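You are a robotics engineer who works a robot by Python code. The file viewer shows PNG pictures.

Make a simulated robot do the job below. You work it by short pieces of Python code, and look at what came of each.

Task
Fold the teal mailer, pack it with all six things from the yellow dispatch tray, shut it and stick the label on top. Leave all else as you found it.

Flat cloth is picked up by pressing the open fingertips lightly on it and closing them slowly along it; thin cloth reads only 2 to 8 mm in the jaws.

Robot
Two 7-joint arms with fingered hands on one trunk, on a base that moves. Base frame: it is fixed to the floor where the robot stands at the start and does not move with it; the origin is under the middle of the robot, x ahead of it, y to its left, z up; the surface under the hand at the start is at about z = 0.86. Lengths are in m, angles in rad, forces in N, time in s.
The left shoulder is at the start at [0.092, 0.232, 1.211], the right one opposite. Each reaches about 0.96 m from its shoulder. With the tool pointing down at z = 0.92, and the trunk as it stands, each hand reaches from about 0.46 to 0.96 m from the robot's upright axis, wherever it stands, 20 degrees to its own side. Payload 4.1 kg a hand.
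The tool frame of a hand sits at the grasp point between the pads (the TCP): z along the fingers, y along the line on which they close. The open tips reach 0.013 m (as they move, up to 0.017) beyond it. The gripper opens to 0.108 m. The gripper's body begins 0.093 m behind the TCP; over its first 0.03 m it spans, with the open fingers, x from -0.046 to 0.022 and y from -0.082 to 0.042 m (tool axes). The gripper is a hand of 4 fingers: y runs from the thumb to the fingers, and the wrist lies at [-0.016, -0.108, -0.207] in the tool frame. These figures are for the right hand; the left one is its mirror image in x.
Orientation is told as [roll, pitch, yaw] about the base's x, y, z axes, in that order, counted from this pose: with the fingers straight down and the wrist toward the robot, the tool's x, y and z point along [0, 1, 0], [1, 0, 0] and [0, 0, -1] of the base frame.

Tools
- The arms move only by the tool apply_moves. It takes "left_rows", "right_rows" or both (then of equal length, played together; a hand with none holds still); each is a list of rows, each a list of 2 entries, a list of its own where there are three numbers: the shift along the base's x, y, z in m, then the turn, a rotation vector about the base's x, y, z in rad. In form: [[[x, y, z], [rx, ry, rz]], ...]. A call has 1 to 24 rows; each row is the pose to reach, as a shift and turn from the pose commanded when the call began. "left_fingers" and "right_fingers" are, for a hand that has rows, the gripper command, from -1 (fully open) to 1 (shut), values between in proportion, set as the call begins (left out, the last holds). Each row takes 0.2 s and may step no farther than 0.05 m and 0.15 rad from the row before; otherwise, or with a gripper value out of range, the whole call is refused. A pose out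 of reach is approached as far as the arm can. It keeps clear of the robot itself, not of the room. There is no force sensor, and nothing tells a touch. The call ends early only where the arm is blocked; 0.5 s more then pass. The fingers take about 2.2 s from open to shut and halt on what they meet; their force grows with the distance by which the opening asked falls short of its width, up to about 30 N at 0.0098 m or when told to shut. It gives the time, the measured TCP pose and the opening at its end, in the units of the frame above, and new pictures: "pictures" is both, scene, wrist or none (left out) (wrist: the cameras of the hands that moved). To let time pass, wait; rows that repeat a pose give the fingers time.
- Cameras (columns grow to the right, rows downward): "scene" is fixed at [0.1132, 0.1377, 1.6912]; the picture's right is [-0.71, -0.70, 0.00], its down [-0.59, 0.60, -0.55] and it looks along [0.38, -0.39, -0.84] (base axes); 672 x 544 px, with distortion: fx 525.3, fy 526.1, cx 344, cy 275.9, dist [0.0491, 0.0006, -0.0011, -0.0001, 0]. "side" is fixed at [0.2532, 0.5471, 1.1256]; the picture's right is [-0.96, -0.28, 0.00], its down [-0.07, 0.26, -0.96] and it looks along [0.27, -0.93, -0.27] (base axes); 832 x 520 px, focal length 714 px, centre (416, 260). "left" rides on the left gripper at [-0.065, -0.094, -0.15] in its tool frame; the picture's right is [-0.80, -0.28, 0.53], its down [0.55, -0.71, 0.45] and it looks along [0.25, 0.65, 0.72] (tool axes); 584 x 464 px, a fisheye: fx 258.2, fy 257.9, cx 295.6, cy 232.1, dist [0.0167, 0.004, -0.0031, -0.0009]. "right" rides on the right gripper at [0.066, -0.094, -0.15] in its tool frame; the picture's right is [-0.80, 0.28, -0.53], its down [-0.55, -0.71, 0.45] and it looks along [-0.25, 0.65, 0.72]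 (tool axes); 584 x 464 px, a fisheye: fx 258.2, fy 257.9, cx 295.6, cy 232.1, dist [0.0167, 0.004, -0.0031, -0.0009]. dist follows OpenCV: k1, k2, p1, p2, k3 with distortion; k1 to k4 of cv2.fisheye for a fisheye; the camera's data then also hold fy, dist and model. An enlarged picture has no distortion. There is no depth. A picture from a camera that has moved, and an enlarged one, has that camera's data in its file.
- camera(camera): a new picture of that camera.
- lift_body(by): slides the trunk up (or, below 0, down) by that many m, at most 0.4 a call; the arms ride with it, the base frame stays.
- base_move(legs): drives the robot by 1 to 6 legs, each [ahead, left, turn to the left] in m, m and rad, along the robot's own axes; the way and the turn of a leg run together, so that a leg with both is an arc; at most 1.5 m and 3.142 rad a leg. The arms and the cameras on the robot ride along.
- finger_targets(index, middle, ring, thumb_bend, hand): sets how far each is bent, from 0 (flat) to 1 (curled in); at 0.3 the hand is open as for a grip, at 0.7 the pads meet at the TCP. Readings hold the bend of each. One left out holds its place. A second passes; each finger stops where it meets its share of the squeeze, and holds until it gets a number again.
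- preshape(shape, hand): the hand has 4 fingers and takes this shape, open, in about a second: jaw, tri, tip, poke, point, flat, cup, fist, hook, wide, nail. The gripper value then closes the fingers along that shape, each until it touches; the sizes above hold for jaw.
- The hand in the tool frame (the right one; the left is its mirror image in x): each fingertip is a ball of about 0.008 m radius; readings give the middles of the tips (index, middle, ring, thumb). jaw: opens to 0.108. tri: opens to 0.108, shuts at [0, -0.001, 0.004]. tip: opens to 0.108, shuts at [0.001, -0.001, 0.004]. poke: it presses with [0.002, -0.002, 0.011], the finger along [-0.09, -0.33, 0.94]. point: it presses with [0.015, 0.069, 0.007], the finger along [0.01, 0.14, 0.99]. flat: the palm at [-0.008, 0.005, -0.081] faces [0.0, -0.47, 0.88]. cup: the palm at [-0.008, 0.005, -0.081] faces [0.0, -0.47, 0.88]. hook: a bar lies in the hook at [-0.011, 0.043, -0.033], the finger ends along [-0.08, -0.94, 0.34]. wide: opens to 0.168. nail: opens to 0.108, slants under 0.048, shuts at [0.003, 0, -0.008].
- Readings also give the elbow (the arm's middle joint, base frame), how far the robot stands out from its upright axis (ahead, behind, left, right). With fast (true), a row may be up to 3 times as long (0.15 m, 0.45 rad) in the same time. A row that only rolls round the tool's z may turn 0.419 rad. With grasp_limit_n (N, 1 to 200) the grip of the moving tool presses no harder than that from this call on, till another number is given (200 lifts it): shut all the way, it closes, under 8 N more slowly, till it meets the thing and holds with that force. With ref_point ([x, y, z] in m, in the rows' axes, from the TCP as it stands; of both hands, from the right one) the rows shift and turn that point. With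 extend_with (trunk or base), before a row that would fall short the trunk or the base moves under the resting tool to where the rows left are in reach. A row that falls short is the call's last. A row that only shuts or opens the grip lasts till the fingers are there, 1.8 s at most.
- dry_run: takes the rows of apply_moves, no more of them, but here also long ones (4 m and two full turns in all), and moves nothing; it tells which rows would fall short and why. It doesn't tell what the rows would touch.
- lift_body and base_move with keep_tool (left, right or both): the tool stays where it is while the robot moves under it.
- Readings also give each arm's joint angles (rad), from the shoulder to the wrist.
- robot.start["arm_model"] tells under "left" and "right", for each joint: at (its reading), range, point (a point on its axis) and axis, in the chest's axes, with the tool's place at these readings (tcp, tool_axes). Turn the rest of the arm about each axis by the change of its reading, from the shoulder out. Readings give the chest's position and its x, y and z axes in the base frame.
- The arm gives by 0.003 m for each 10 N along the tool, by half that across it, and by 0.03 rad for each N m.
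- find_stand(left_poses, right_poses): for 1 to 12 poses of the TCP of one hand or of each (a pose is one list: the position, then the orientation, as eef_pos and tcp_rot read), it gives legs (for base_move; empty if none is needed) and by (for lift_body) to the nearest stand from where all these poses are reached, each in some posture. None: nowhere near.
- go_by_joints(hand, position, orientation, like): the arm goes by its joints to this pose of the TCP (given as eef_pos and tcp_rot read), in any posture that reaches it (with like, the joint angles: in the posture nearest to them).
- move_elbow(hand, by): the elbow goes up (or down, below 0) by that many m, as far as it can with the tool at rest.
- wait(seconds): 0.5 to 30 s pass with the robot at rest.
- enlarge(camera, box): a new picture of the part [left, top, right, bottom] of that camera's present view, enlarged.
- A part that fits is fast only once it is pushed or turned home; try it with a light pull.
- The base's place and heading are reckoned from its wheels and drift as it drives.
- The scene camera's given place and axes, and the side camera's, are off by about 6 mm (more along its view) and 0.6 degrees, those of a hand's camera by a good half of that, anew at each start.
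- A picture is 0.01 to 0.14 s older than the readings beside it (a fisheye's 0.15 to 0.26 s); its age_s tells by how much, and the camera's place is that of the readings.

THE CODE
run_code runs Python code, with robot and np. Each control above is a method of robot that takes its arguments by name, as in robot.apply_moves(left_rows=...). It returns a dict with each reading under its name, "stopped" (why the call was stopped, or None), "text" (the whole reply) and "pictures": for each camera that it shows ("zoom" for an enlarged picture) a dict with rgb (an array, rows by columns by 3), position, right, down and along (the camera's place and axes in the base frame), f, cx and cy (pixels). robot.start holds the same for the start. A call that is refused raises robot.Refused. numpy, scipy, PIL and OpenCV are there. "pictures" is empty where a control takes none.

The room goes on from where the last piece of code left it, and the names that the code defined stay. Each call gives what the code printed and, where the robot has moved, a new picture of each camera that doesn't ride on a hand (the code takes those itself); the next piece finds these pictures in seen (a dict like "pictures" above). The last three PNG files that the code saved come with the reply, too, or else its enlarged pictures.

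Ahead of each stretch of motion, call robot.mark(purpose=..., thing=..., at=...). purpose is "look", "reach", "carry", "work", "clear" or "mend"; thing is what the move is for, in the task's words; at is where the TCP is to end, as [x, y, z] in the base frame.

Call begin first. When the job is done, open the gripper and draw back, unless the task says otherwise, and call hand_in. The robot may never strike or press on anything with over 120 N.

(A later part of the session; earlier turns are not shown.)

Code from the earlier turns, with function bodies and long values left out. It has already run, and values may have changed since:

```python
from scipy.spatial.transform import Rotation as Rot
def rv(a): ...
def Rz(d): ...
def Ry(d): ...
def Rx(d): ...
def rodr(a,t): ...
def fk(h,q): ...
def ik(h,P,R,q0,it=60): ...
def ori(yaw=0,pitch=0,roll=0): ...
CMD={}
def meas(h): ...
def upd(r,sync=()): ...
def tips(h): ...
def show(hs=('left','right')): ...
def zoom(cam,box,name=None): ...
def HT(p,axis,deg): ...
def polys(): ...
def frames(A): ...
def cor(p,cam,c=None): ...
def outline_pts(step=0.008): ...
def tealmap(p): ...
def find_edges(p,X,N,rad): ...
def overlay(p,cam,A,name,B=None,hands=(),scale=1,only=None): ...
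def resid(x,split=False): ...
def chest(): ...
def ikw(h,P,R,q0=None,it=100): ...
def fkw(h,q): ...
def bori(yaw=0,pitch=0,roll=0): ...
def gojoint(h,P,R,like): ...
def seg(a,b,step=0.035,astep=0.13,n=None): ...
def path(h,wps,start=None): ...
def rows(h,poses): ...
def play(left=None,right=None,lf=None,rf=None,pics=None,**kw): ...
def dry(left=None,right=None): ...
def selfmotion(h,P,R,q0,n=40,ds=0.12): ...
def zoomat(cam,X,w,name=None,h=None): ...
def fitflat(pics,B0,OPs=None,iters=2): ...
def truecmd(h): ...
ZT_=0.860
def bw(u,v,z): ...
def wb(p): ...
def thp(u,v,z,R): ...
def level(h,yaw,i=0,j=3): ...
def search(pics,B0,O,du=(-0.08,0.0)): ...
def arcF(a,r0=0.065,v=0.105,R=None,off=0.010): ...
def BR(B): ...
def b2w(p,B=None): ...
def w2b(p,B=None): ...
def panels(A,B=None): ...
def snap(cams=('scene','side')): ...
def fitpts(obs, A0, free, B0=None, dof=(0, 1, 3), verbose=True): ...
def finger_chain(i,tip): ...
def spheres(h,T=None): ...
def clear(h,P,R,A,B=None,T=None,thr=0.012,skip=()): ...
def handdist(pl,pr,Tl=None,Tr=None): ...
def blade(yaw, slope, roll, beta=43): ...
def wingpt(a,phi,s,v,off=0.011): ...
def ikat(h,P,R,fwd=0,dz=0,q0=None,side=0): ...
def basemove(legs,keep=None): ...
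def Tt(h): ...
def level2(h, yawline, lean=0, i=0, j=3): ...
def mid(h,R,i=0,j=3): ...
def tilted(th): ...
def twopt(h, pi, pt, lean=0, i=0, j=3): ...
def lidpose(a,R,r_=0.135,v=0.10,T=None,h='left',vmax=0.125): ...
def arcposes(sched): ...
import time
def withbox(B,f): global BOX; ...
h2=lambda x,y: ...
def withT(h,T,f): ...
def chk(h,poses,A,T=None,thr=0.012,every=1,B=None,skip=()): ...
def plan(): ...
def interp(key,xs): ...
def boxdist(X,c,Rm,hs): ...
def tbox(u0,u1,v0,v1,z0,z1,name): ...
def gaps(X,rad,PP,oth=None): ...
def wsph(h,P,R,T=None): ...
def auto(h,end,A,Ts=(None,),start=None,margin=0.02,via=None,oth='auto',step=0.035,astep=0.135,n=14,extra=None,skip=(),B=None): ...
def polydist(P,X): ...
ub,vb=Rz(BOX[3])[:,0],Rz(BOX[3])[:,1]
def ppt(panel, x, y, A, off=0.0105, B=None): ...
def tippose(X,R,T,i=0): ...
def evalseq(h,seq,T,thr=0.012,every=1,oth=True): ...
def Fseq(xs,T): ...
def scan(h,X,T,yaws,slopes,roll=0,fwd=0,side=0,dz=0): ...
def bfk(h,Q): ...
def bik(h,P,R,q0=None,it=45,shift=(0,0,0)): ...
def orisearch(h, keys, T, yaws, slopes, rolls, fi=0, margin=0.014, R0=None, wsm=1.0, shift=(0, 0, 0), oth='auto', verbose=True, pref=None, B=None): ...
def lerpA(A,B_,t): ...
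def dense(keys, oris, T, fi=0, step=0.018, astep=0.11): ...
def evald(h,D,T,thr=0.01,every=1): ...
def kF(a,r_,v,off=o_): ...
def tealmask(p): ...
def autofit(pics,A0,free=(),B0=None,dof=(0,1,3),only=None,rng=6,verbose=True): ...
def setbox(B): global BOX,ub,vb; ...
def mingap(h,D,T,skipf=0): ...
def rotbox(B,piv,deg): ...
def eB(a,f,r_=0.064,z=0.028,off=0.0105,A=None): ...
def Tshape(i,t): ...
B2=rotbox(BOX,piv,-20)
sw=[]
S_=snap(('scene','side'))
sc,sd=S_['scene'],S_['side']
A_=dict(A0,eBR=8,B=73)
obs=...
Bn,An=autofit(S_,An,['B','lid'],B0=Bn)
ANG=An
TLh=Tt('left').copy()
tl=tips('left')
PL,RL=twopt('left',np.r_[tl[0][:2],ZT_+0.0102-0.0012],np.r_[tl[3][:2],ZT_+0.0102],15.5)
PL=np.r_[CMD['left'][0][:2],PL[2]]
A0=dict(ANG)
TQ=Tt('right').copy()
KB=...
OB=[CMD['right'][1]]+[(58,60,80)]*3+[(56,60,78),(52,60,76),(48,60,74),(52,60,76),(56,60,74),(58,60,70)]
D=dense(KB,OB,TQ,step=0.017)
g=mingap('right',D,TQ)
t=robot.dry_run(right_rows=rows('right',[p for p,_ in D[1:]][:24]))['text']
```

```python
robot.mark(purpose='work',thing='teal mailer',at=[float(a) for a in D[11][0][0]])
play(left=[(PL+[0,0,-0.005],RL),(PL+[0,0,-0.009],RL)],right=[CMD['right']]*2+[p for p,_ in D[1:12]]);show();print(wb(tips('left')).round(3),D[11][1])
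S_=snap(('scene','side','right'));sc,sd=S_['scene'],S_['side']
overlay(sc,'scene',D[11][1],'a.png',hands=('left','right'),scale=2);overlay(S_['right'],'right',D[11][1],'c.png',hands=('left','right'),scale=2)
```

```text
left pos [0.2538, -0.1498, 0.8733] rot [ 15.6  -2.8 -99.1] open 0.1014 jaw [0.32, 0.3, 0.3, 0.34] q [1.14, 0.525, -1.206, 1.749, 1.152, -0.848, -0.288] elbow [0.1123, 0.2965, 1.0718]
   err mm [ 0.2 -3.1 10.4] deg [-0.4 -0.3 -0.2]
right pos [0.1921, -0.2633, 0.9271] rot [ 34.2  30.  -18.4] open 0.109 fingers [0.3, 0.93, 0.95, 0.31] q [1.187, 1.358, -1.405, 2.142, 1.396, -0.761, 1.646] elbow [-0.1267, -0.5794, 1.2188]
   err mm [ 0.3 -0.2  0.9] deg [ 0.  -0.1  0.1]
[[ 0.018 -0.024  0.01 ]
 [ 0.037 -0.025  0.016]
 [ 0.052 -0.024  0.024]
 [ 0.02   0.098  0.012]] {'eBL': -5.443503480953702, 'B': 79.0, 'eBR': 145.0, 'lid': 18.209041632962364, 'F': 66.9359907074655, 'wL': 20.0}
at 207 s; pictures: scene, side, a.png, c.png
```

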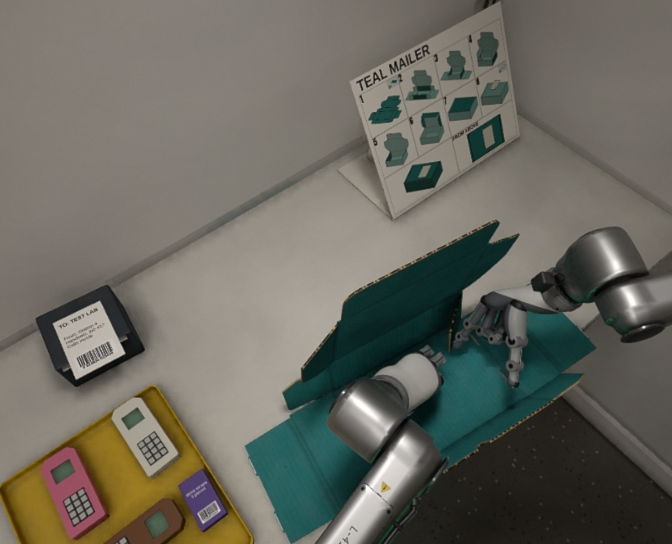

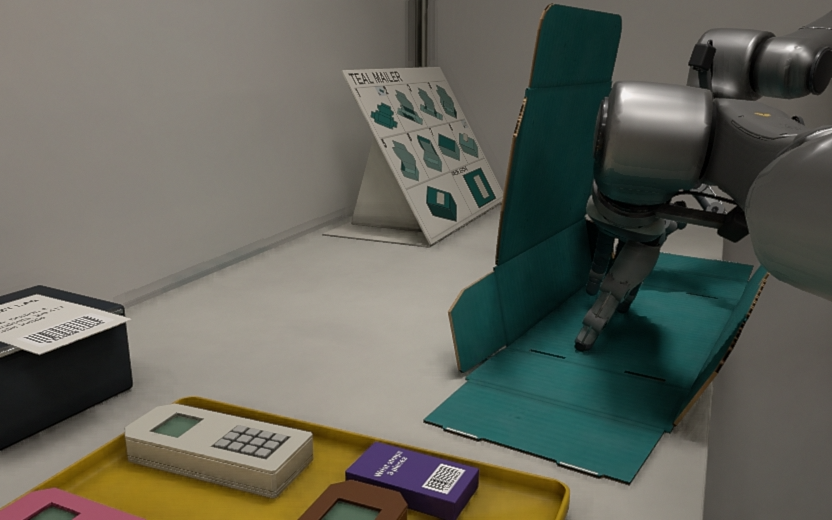

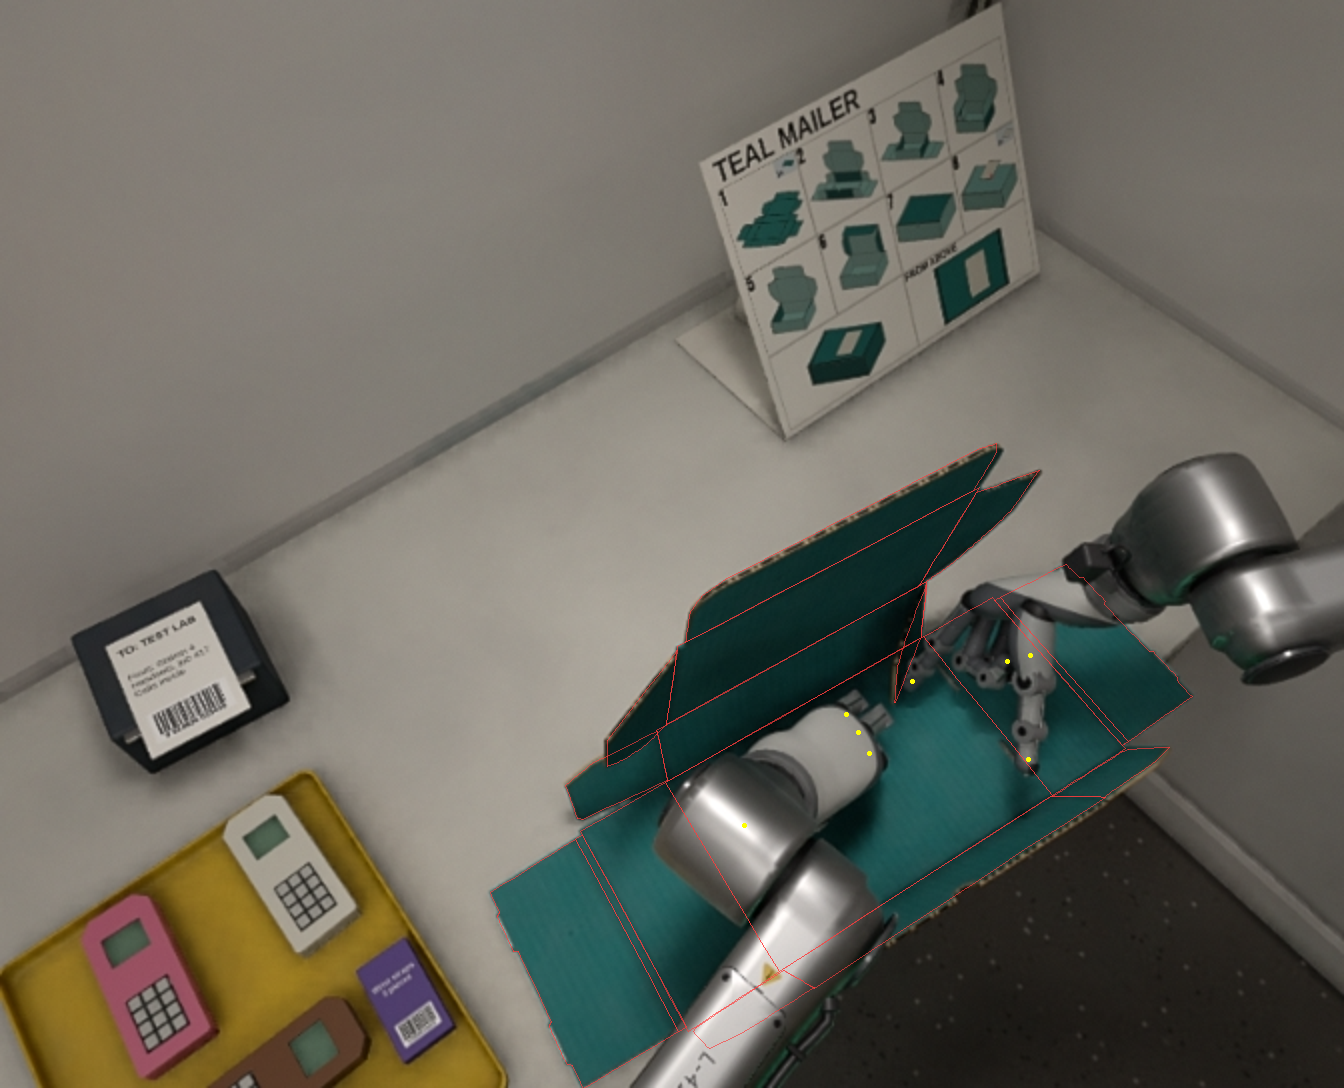

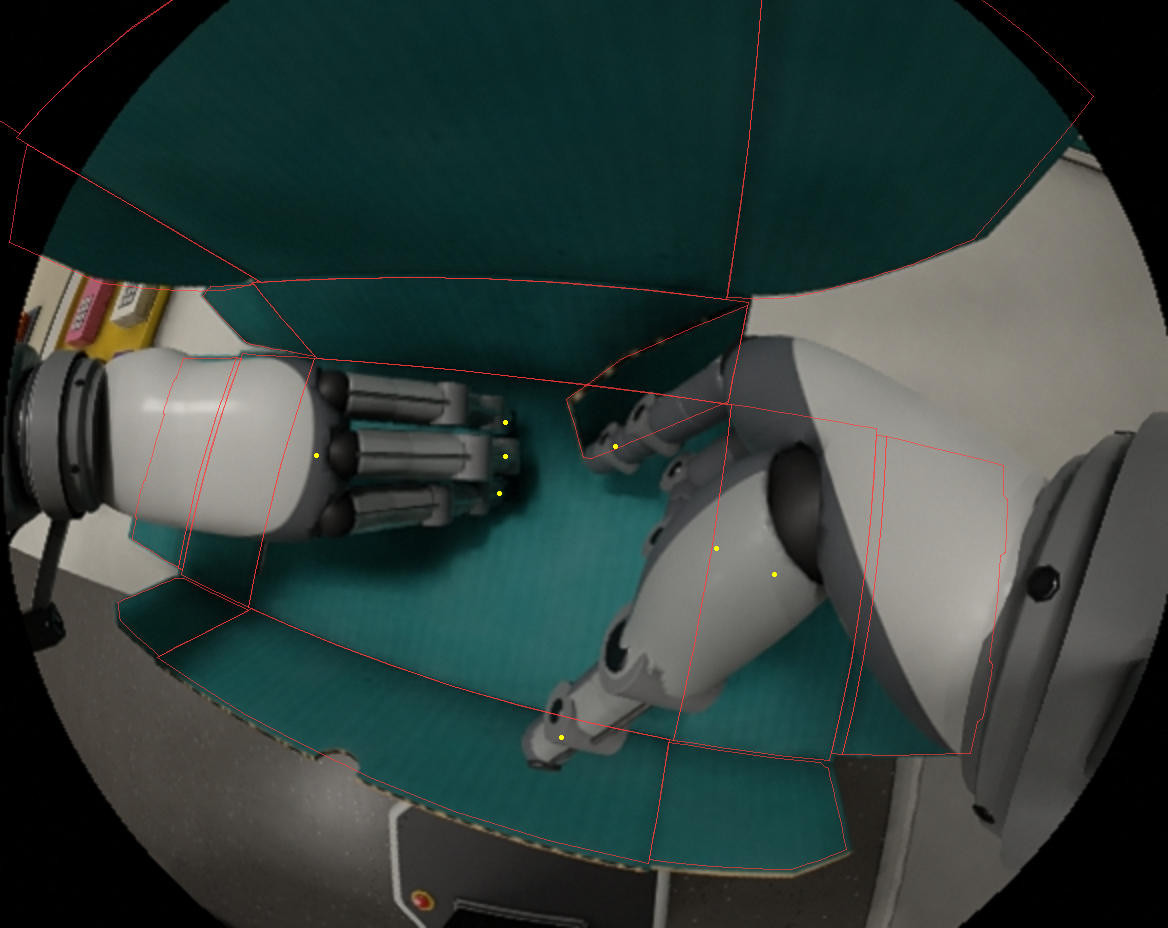

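```python
play(right=[p for p,_ in D[12:14]]+[D[13][0]]+[p for p,_ in D[14:]]);show(('right',))
S_=snap(('scene','side','right'));sc,sd=S_['scene'],S_['side']
A_=dict(ANG,eBR=82,B=78)
overlay(sc,'scene',A_,'a.png',hands=('left','right'),scale=2);overlay(S_['right'],'right',A_,'c.png',hands=('left','right'),scale=2)
```

```text
right pos [0.1606, -0.3451, 0.9342] rot [32.5 27.7 -8.4] open 0.1036 fingers [0.32, 0.93, 0.95, 0.31] q [1.183, 1.508, -1.386, 2.077, 1.724, -0.771, 1.093] elbow [-0.1727, -0.594, 1.2462]
   err mm [ 0.6 -1.6  0.9] deg [ 0.4 -0.1 -0.2]
at 212 s; pictures: scene, side, a.png, c.png
```

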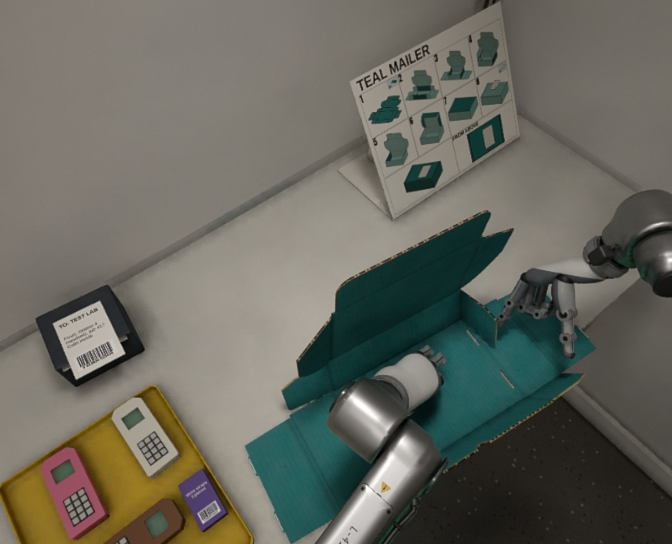

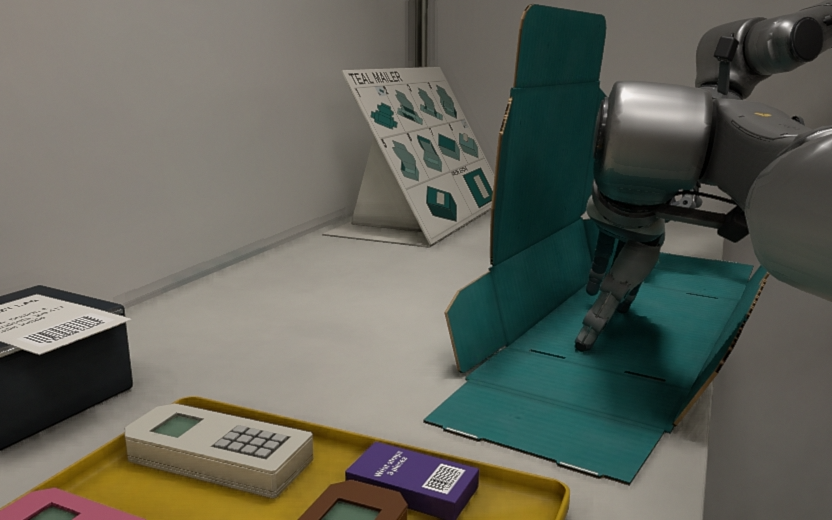

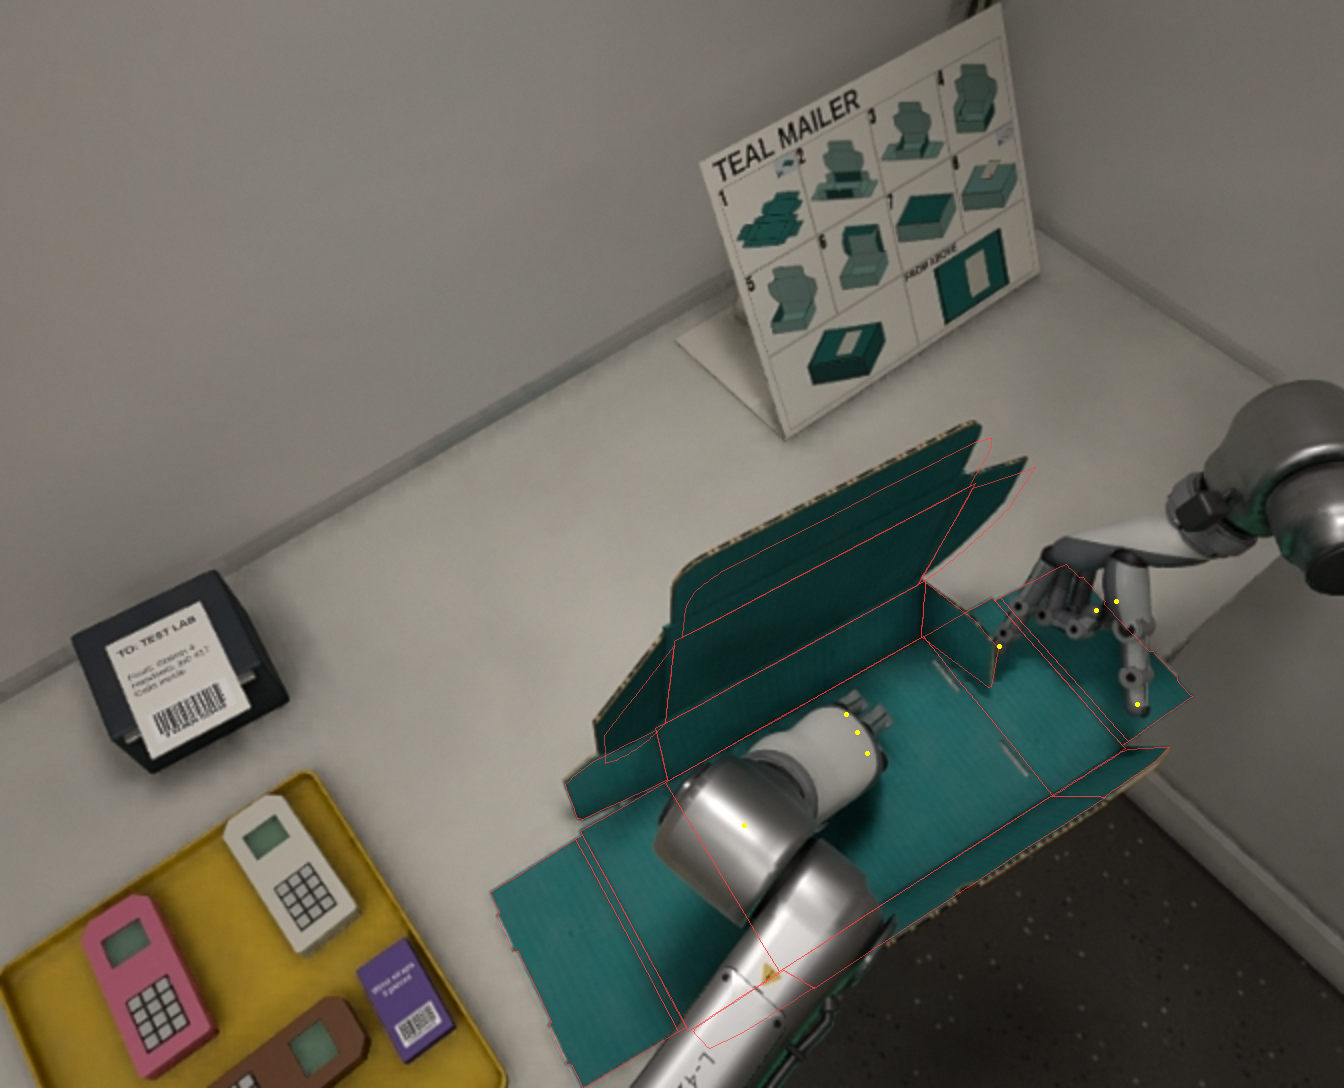

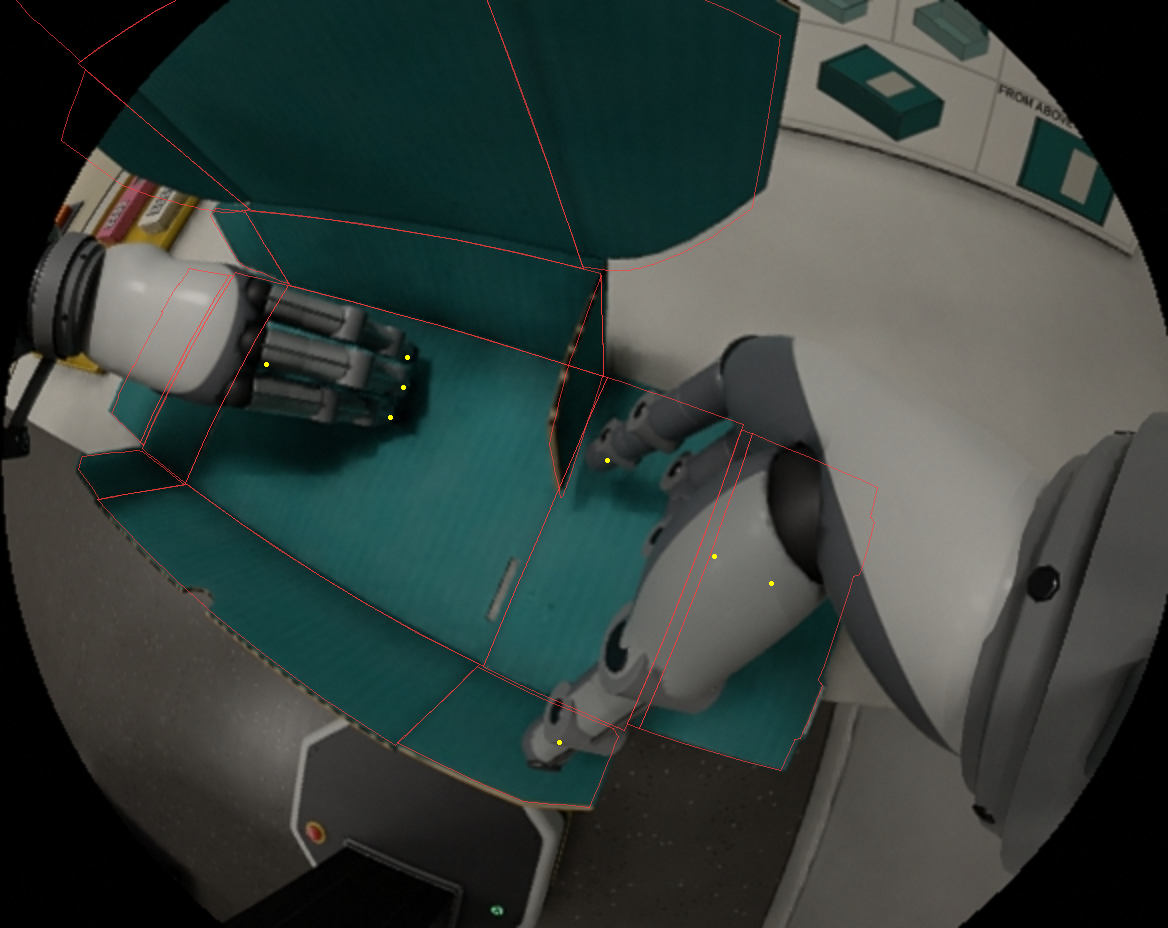

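```python
Bn,An=autofit({'scene':sc,'side':sd},dict(ANG,eBR=82,B=75),['B','lid','F']);setbox(Bn);ANG=An;A0=dict(ANG)
def eF(a,f,r_=0.064,z=0.028,off=0.0105): return ('eFR',-0.085-z,-0.131-r_,off,dict(A0,F=f,eFR=a))
def k2o(K): return [(str(round(k[-1].get(k[0],0))),ppt(k[0],k[1],k[2],k[4],k[3]),k[4],[k[0]]) for k in K]
KE=[eF(0,66,z=0.03),eF(40,80,z=0.028),eF(85,76,z=0.022),eF(125,69,z=0.017),eF(163,63,z=0.015)]
for fi in(0,3):
    print('finger',fi);s_=orisearch('right',k2o(KE),TQ,range(5,126,10),range(0,111,10),range(-80,81,20),fi=fi,R0=CMD['right'][1])
```

```text
[  0.2271  -0.1788   0.8648 -15.3768] T [-0.1282  0.0038] -7.7 {'F': 65.9, 'B': 77.3, 'wL': 20.0, 'lid': 16.4, 'eBL': -5.4, 'eBR': 82.0} n [193, 203] med 0.48
finger 0
0 [-0.106 -0.194  0.028] [45. 20. 40.] c0.0 m0.30 e0.000 fa0.081 eFR/idx3:1 eFR/idx2:1 eFR/idxT:2
40 [-0.057 -0.186  0.038] [55. 20. 40.] c0.0 m0.30 e0.000 fa0.073 eFR/idxT:2 eFR/idx3:8
85 [-0.029 -0.146  0.041] [65. 30. 40.] c0.0 m0.39 e0.000 fa0.077 eFR/idxT:2 eFR/idx3:10
125 [-0.036 -0.102  0.041] [75. 30. 40.] c0.0 m0.45 e0.000 fa0.093 eFR/idxT:2 eFR/idx3:11
163 [-0.066 -0.072  0.031] [75. 30. 40.] c0.0 m0.33 e0.000 fa0.090 eFR/idxT:2 eFR/idx3:10
finger 3
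0 [-0.106 -0.194  0.028] [25. 10. 40.] c0.0 m0.29 e0.000 fa0.118 eFR/thT:2 eFR/th3:5 eFR/th2:7
40 [-0.057 -0.186  0.038] [25. 10. 40.] c0.0 m0.36 e0.000 fa0.118 eFR/thT:2 eFR/th3:11
85 [-0.029 -0.146  0.041] [25.  0. 40.] c0.0 m0.44 e0.000 fa0.088 eFR/thT:2 eFR/th3:11
125 [-0.036 -0.102  0.041] [25.  0. 40.] c0.0 m0.40 e0.000 fa0.085 eFR/thT:2 eFR/th3:6 eFR/th2:8
163 [-0.066 -0.072  0.031] [35.  0. 40.] c0.2 m0.40 e0.000 fa0.074 F/th3:12 F/th2:12 eFR/th3:0 eFR/th2:0 eFR/thT:2
at 212 s; pictures: none, as the robot has not moved
```

```python
KE=[eF(0,66,z=0.03,off=0.024),eF(0,68,z=0.03),eF(20,78,z=0.03),eF(45,79,z=0.028),eF(85,75,z=0.022),eF(125,69,z=0.018),eF(148,66,z=0.017),eF(165,63,z=0.016),eF(165,63,z=0.016),eF(140,63,z=0.018),eF(110,63,z=0.02),eF(76,63,z=0.022,off=0.014)]
OE=[(48,20,40),(48,20,40),(52,21,40),(56,22,40),(64,28,40),(72,30,40),(74,30,40),(74,30,40),(74,30,40),(72,30,40),(66,28,40),(58,24,42)]
D=dense(KE,OE,TQ,step=0.018);evald('right',D,TQ,thr=0.012,every=3)
app=auto('right',D[0][0],A0,Ts=(TQ,),via=[-vb*0.12+[0,0,0.03],-vb*0.12-ub*0.05],margin=0.018)
chk('right',app,A0,T=TQ,thr=0.016,every=2)
g=mingap('right',D,TQ);print(g,len(app),len(D));dry(right=app+[p for p,_ in D[1:]])
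```

```text
0 [-0.118 -0.194  0.022] e0.000 m0.32 elb [-0.73 -0.5   0.24]  
3 [-0.079 -0.194  0.036] e0.000 m0.38 elb [-0.67 -0.51  0.28] eFR/idxT:2 eFR/idx3:6 eFR/idx2:8 
6 [-0.042 -0.172  0.04 ] e0.000 m0.46 elb [-0.59 -0.5   0.32] eFR/idxT:2 eFR/idx3:9 
9 [-0.029 -0.131  0.043] e0.000 m0.57 elb [-0.52 -0.49  0.34] eFR/idxT:2 eFR/idx3:10 
12 [-0.044 -0.091  0.041] e0.000 m0.58 elb [-0.49 -0.48  0.34] eFR/idxT:2 eFR/idx3:11 
15 [-0.068 -0.071  0.031] e0.000 m0.51 elb [-0.49 -0.48  0.33] eFR/idxT:2 eFR/idx3:9 
18 [-0.049 -0.088  0.043] e0.000 m0.54 elb [-0.5  -0.48  0.34] eFR/idxT:2 eFR/idx3:11 
21 [-0.036 -0.132  0.052] e0.000 m0.47 elb [-0.54 -0.49  0.34] eFR/idxT:4 eFR/idx3:12 
23 [-0.042 -0.159  0.051] e0.000 m0.41 elb [-0.58 -0.5   0.32] eFR/idxT:6 
auto: worst shortfall mm 0.2 min gap 17.8 [-0.03 -0.05  0.01  0.   -0.   -0.   -0.1  -0.07 -0.01  0.   -0.   -0.01]
0 e0.000 m0.36 elb [-0.51 -0.48  0.35] 
2 e0.000 m0.23 elb [-0.59 -0.5   0.35] 
4 e0.000 m0.22 elb [-0.63 -0.5   0.39] 
6 e0.000 m0.31 elb [-0.72 -0.5   0.29] 
7 e0.000 m0.32 elb [-0.73 -0.5   0.24] eFR/idx3:14 eFR/idx2:14 eFR/idxT:16
0.015583416879482824 8 24
every row is in reach
right fingertips at the last pose, as now bent (base frame): [[0.137, -0.32, 0.91], [0.084, -0.384, 0.927], [0.085, -0.403, 0.922], [0.031, -0.36, 0.876]]
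at 214 s; pictures: scene, side
```

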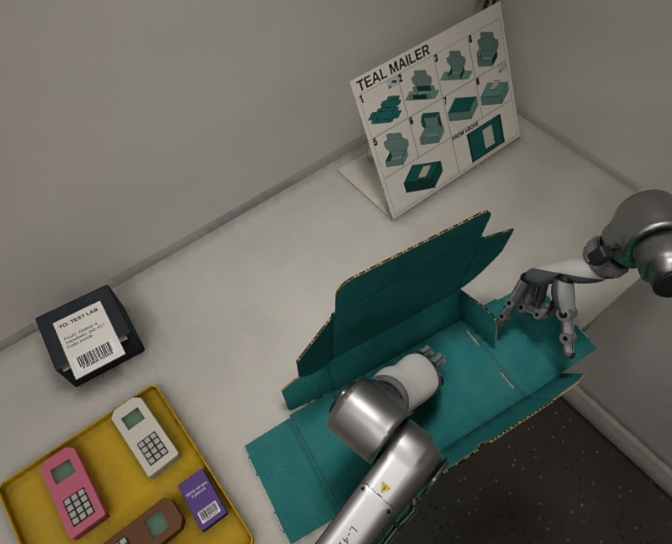

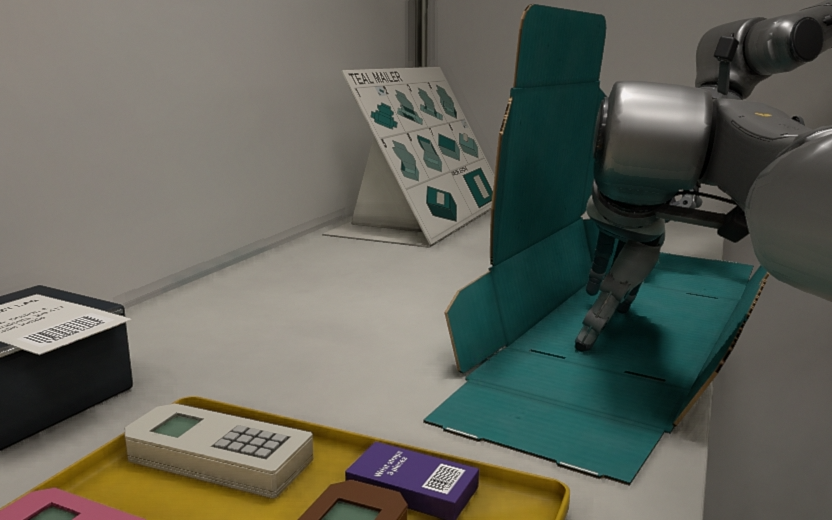

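```python
robot.mark(purpose='reach',thing='teal mailer',at=[float(a) for a in D[0][0][0]])
play(right=app)
robot.mark(purpose='work',thing='teal mailer',at=[float(a) for a in D[-1][0][0]])
play(right=[p for p,_ in D[1:]]);show()
S_=snap(('scene','side','right'));sc,sd=S_['scene'],S_['side']
A_=dict(ANG,eFR=82,F=62)
overlay(sc,'scene',A_,'a.png',hands=('left','right'),scale=2);overlay(S_['right'],'right',A_,'c.png',hands=('left','right'),scale=2)
```

```text
left pos [0.2536, -0.1497, 0.8735] rot [ 15.7  -2.8 -98.9] open 0.1009 jaw [0.33, 0.3, 0.3, 0.34] q [1.138, 0.524, -1.206, 1.745, 1.154, -0.845, -0.291] elbow [0.1114, 0.2974, 1.0724]
   err mm [ 0.  -3.  10.6] deg [-0.4 -0.3 -0.1]
right pos [0.0864, -0.3427, 0.8953] rot [ 38.8 -13.   12.6] open 0.1041 fingers [0.32, 0.93, 0.95, 0.31] q [0.255, 1.595, -0.96, 2.08, 0.164, 0.246, 1.674] elbow [-0.2978, -0.6194, 1.1813]
   err mm [-0.   0.4  0.5] deg [ 0.1 -0.3  0.1]
at 224 s; pictures: scene, side, a.png, c.png
```

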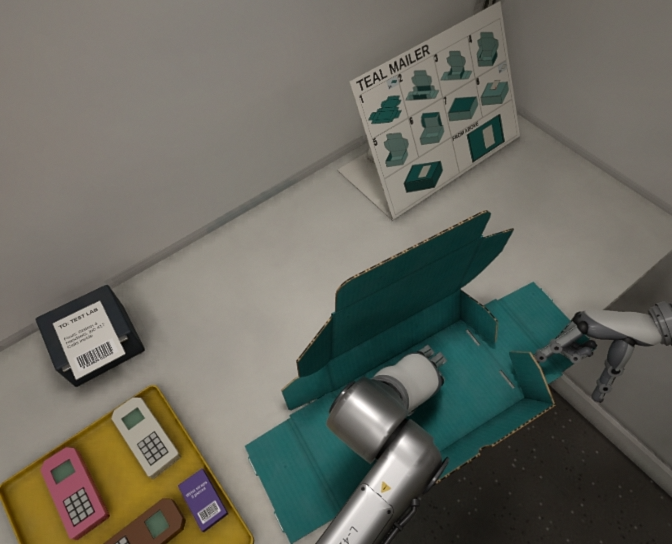

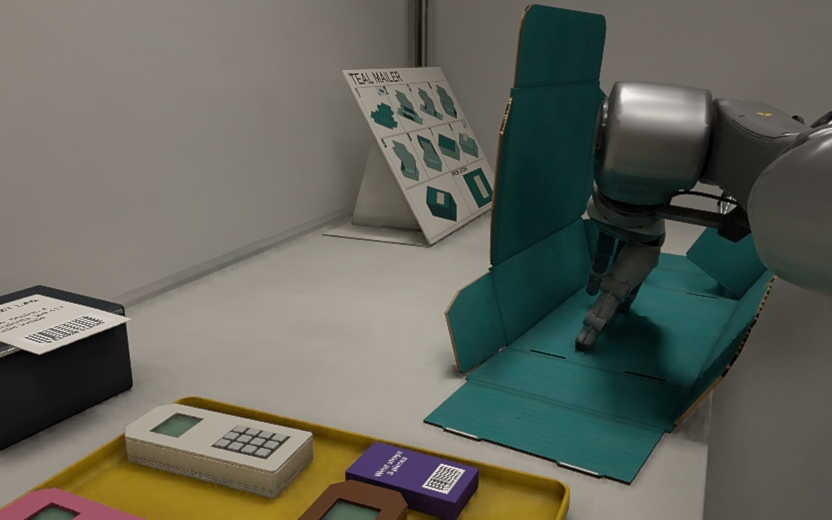

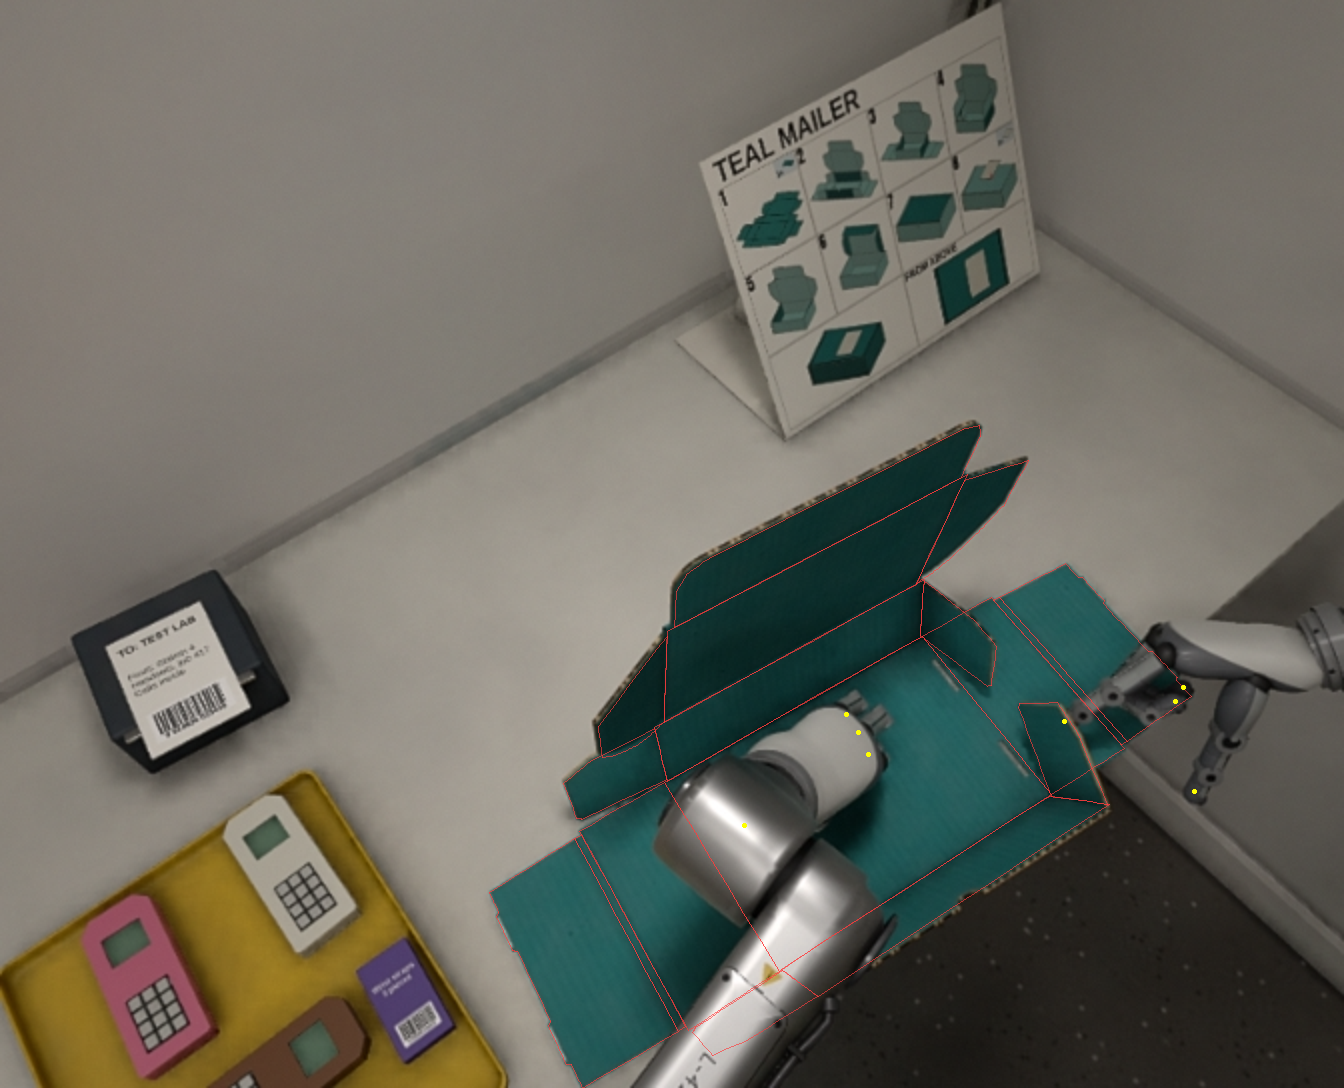

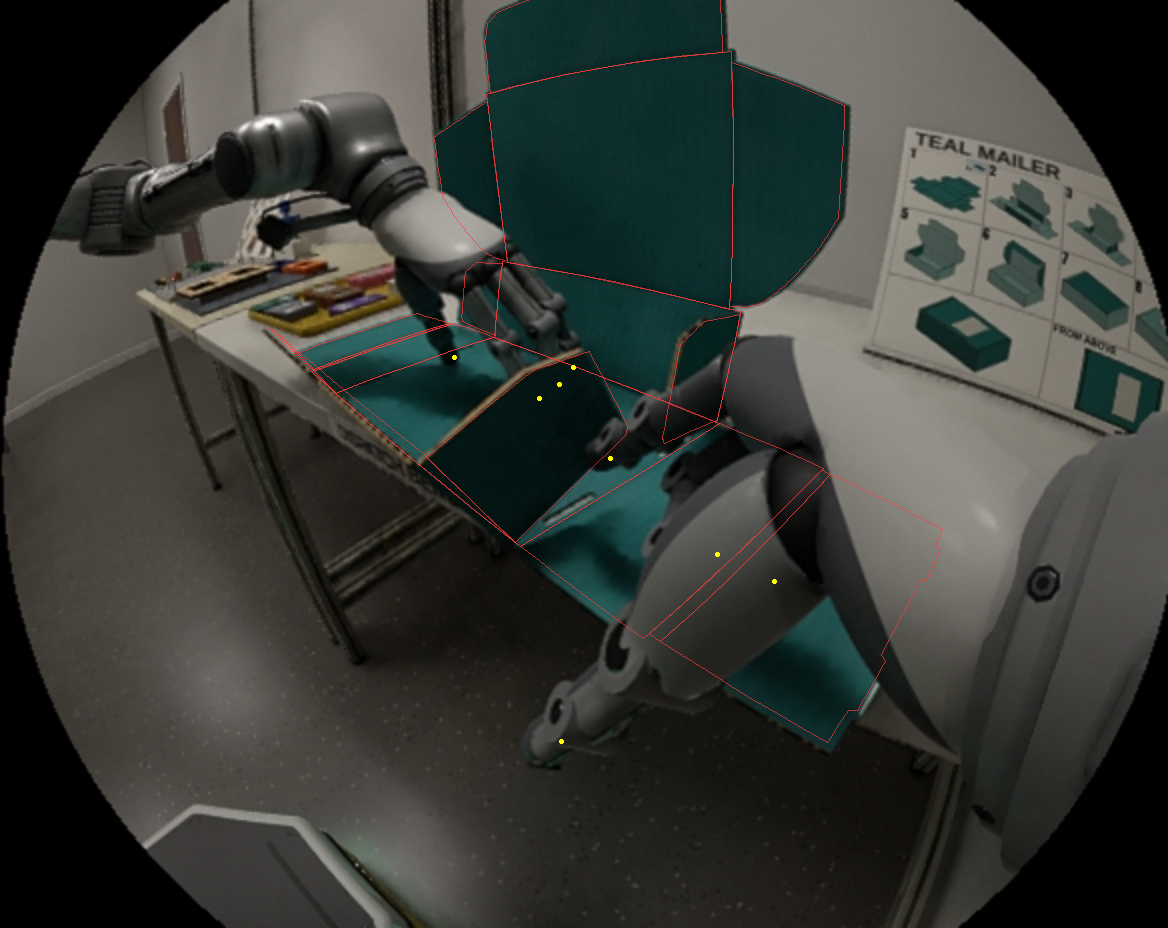

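```python
Bn,An=autofit({'scene':sc,'side':sd},dict(ANG,eFR=82,F=61),['B','lid','F']);setbox(Bn);ANG=An;A0=dict(ANG)
def jawT(w,h='right'):
    t=1-w/0.108;bul=0.003*4*t*(1-t);y=w/2+0.007+0.001*t
    T=np.array([[0.009,y,0.004+bul],[-0.01,y+0.001*(1-t),0.004+bul],[-0.028,y+0.001*(1-t),bul],[-0.007+0.008*t,-y-0.001*t,0.002+0.001*t+bul]])
    return T*[1 if h=='right' else -1,1,1]
def w4(L):
    ws=np.linspace(0,0.108,109);return float(np.interp(L,[np.linalg.norm(jawT(w)[0]-jawT(w)[3]) for w in ws],ws))
g4=lambda w:float(np.clip(1-2*w/0.108,-1,1))
def pairpose(pi,pt,lean,T,sg=-1):
    e=(pi-pt)/np.linalg.norm(pi-pt);z0=ub-(ub@e)*e;z0/=np.linalg.norm(z0);z=np.cos(np.radians(lean))*z0+np.sin(np.radians(lean))*np.cross(e,z0)*(-sg)
    et=(T[0]-T[3])/np.linalg.norm(T[0]-T[3]);zt=np.array([0,0,1.])-et[2]*et;zt/=np.linalg.norm(zt)
    R=np.c_[e,z,np.cross(e,z)]@np.c_[et,zt,np.cross(et,zt)].T
    return (pi+pt)/2-R@(T[0]+T[3])/2,R
def wallA(o,sig,n='R',A=None,**kw):
    s=min(sig,100) if sig<=100 else 100-10*(sig-100)/80
    return dict(A0 if A is None else A,**{'o'+n:o,'s'+n:s,'i'+n:sig-s},**kw)
def pI(A,u,d,off=0.0105,n='R'): return ppt('i'+n,u,(-1 if n=='R' else 1)*(0.2123+d),A,off)
def pO(A,u,r_,off=0.0105,n='R'): return ppt('o'+n,u,(-1 if n=='R' else 1)*(0.1333+r_),A,off)
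_sc={}
def sph_w(h,w):
    k=(h,round(w,3))
    if k not in _sc: _sc[k]=spheres(h,jawT(k[1],h))
    return _sc[k]
def pairsearch(h,keys,n='R',leans=range(-60,101,10),margin=0.011,R0=None,wsm=1.0,keep=200,shift=(0,0,0)):
    # keys: (label,A,[index points],[thumb points],wanted opening or None)
    o='left' if h=='right' else 'right';oth=wsph(o,*meas(o));cand=[];sg=-1 if n=='R' else 1
    for lab,A,PI,PT,wt in keys:
        C=[]
        for pi in PI:
            for pt in PT:
                w=w4(np.linalg.norm(pi-pt))
                if wt is not None and abs(w-wt)>0.0035: continue
                w=round(w,3) if wt is None else wt
                for l in leans: C.append((pi,pt,w,l)+pairpose(pi,pt,l,jawT(w,h),sg))
        if not C: print('no candidates',lab,[round(w4(np.linalg.norm(a-b)),3) for a in PI[:3] for b in PT[:3]]);return
        N=np.array(sph_w(h,C[0][2])[1]);rad=sph_w(h,C[0][2])[0][:,3];W=np.array([sph_w(h,c[2])[0][:,:3]@c[5].T+c[4] for c in C]);pn=panels(A)
        g=gaps(W.reshape(-1,3),np.tile(rad,len(C)),list(pn.values()),oth).reshape(-1,len(C),len(N));need=np.full((g.shape[0],len(N)),margin)
        lvl=np.array([{'T':0.,'3':0.001,'2':0.003}.get(x[-1],0.007) if x[:2] in('id','mi','ri','th') else margin for x in N])
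        for k in('o'+n,'s'+n,'i'+n): need[list(pn).index(k)]=lvl
        need[:len(pn)]=np.minimum(need[:len(pn)],np.where(lvl<0.004,0.007,1));need[len(pn)]=np.where(lvl<0.004,0.006,margin);need[-1]=0.015
        c=(np.maximum(need[:,None]-g,0).max(2)**2).sum(0)/0.003**2+(np.maximum(-0.002-g,0).max(2)**2).sum(0)/0.0008**2
        idx=np.argsort(c)[:keep];Q,e,m,pts=bik(h,np.array([C[i][4] for i in idx]),np.array([C[i][5] for i in idx]),shift=shift)
        fa=pts[:,3][:,None]*np.linspace(0,1,5)[None,:,None]+pts[:,5][:,None]*np.linspace(1,0,5)[None,:,None]
        gf=gaps(fa.reshape(-1,3),0.055,list(pn.values()),oth).min(0).reshape(len(idx),5).min(1)
        cand.append(([C[i] for i in idx],c[idx]+(e>0.003)*50+(np.maximum(0.25-m,0)/0.1)**2+(np.maximum(0.025-gf,0)/0.01)**2,c[idx],m,e,gf,Q))
    qu=lambda cd:Rot.from_matrix(np.array([c[5] for c in cd[0]])).as_quat();ang=lambda a,b:2*np.arccos(np.clip(np.abs(a@b.T),0,1))
    tp=lambda cd:np.array([[wb(c[0])[0],wb(c[1])[0]] for c in cd[0]])
    D=cand[0][1]+(0 if R0 is None else wsm*0.5*ang(qu(cand[0]),Rot.from_matrix(R0).as_quat()[None])[:,0]**2);bp=[]
    for a,b in zip(cand,cand[1:]):
        M=D[:,None]+wsm*8*ang(qu(a),qu(b))**2+(((tp(a)[:,None]-tp(b)[None])/0.02)**2).sum(2)*0.5;bp.append(M.argmin(0));D=M.min(0)+b[1]
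    j=D.argmin();js=[j]
    for b in bp[::-1]: j=b[j];js.append(j)
    out=[]
    for k,cd,j in zip(keys,cand,js[::-1]):
        c=cd[0][j];out.append(dict(lab=k[0],A=k[1],pi=c[0],pt=c[1],w=c[2],lean=c[3],P=c[4],R=c[5]))
        print(k[0],'i',wb(c[0]).round(3),'t',wb(c[1]).round(3),'w',c[2],'lean',c[3],'c%.1f m%.2f e%.3f fa%.3f'%(cd[2][j],cd[3][j],cd[4][j],cd[5][j]),cd[6][j].round(1),clear(h,c[4],c[5],k[1],T=jawT(c[2],h),thr=0.007))
    return out
W1=0.062
def key(o,sig,ui,ds,ut,rs,toff=0.0105,w=None,ioff=0.0105,n='R',**kw):
    A=wallA(o,sig,n,**kw);return ('o%d s%d'%(o,sig),A,[pI(A,u,d,ioff,n) for u in ui for d in ds],[pO(A,u,r_,toff,n) for u in ut for r_ in rs],w)
rs=np.arange(0.046,0.073,0.004)
K=[key(0,0,[-0.064],[0.06,0.066],[-0.07,-0.06,-0.05,-0.035],rs,-0.0105,W1),key(0,30,[-0.064,-0.055],[0.06,0.066],[-0.07,-0.06,-0.05,-0.035],rs,-0.0105,W1),key(0,60,[-0.064,-0.055],[0.06,0.066],[-0.07,-0.06,-0.05],rs,-0.0105,W1),
 key(0,85,[-0.064,-0.055],[0.054,0.06,0.066],[-0.102],rs,0.0,W1),key(0,100,[-0.064,-0.055],[0.054,0.06,0.066],[-0.072],rs,0.0105,W1),key(22,100,[-0.064,-0.05,-0.035],[0.054,0.06,0.066],[-0.072,-0.06],rs,0.0105,W1),
 key(45,102,[-0.06,-0.045,-0.03,-0.015],[0.054,0.06,0.066],[-0.07,-0.055,-0.04],rs,0.0105,W1),
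 key(68,115,[-0.05,-0.035,-0.02],[0.058,0.066],[-0.07,-0.055,-0.04],[0.045,0.06],F=75),key(88,135,[-0.05,-0.035,-0.02],[0.058,0.066],[-0.07,-0.055,-0.04,-0.025],[0.04,0.055],F=88,B=88,eFR=90,eBR=90),
 key(90,158,[-0.04,-0.025,-0.01],[0.055,0.064],[-0.055,-0.04,-0.025,-0.01],[0.03,0.045],F=90,B=90,eFR=90,eBR=90),key(90,180,[-0.04,-0.025,-0.01],[0.055,0.064],[-0.04,-0.025,-0.01],[0.022,0.03],F=90,B=90,eFR=90,eBR=90)]
t0=time.time();SOL=pairsearch('right',K,R0=CMD['right'][1]);print(time.time()-t0)
```

```text
[  0.2267  -0.1785   0.8648 -15.4399] T [-0.1287  0.004 ] -7.8 {'F': 61.6, 'B': 77.1, 'wL': 20.0, 'lid': 16.5, 'eBL': -5.4, 'eBR': 82.0, 'eFR': 82.0} n [194, 192] med 0.45
o0 s0 i [-0.064 -0.277 -0.006] t [-0.07  -0.198  0.015] w 0.062 lean -10 c0.4 m0.21 e0.000 fa0.108 [-0.3 -0.2 -0.1  2.1 -1.  -0.9  2.6] oR/thT:2 oR/th3:5 iR/idx3:0 iR/idx2:1 iR/idxT:2
o0 s30 i [-0.064 -0.273  0.029] t [-0.07  -0.198  0.015] w 0.062 lean -10 c0.2 m0.32 e0.000 fa0.110 [-0.3 -0.1 -0.2  2.  -1.3 -0.9  2.7] oR/thT:2 oR/th3:4 iR/idx3:1 iR/idx2:2 iR/idxT:3
o0 s60 i [-0.064 -0.25   0.051] t [-0.07  -0.178  0.015] w 0.062 lean 10 c0.5 m0.20 e0.000 fa0.143 [-0.4 -0.2 -0.1  2.2  1.2  0.5 -0.2] oR/th3:-1 oR/th2:1 oR/thT:3 iR/idxT:2 iR/idx3:4 iR/idx2:7
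o0 s85 i [-0.064 -0.226  0.057] t [-0.101 -0.178  0.005] w 0.062 lean 20 c0.0 m0.33 e0.000 fa0.176 [-0.4 -0.1  0.   2.1 -0.1  0.1  1.1] iR/idxT:2
o0 s100 i [-0.055 -0.211  0.065] t [-0.072 -0.19  -0.006] w 0.062 lean 30 c0.0 m0.55 e0.000 fa0.153 [-0.3  0.1 -0.1  1.9  0.1  0.5  0.7] oR/thT:4 oR/th3:6 iR/idxT:3
o22 s100 i [-0.035 -0.183  0.09 ] t [-0.06  -0.194  0.018] w 0.062 lean 40 c0.0 m0.52 e0.000 fa0.143 [-0.3  0.5 -0.1  2.  -0.2  0.3  0.9] oR/thT:3 oR/th3:5 oR/th2:7 iR/idxT:3
o45 s102 i [-0.03  -0.144  0.102] t [-0.055 -0.183  0.041] w 0.062 lean 50 c0.0 m0.42 e0.000 fa0.141 [-0.2  0.9 -0.2  2.1 -0.3  0.1  1.1] oR/thT:3 oR/th3:6 iR/idxT:3
o68 s115 i [-0.035 -0.096  0.086] t [-0.055 -0.159  0.042] w 0.063 lean 60 c0.0 m0.37 e0.000 fa0.091 [ 0.1  1.3 -0.6  2.1 -0.4 -0.1  1.2] oR/thT:2 oR/th3:7 iR/idxT:2 iR/midT:6
o88 s135 i [-0.035 -0.084  0.055] t [-0.04  -0.144  0.044] w 0.044 lean 70 c0.1 m0.43 e0.000 fa0.109 [ 1.2  1.5 -1.7  2.1 -0.5 -0.   1.5] eFR/thT:6 oR/thT:2 iR/idxT:2 iR/midT:2 iR/ringT:4
o90 s158 i [-0.04  -0.098  0.042] t [-0.025 -0.143  0.035] w 0.03 lean 80 c0.6 m0.77 e0.000 fa0.063 [ 0.9  1.4 -1.3  1.7 -0.7  0.7  1.5] eFR/thT:5 oR/thT:2 iR/idxT:2 iR/midT:5 iR/idx3:6
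o90 s180 i [-0.04  -0.116  0.035] t [-0.025 -0.143  0.035] w 0.013 lean 80 c0.6 m0.83 e0.000 fa0.042 [ 1.   1.3 -1.3  1.7 -0.8  0.8  1.6] eFR/thT:5 eFR/idxT:6 oR/thT:2 iR/idxT:2 iR/idx3:4 iR/idx2:5
12.654496192932129
at 224 s; pictures: none, as the robot has not moved
```

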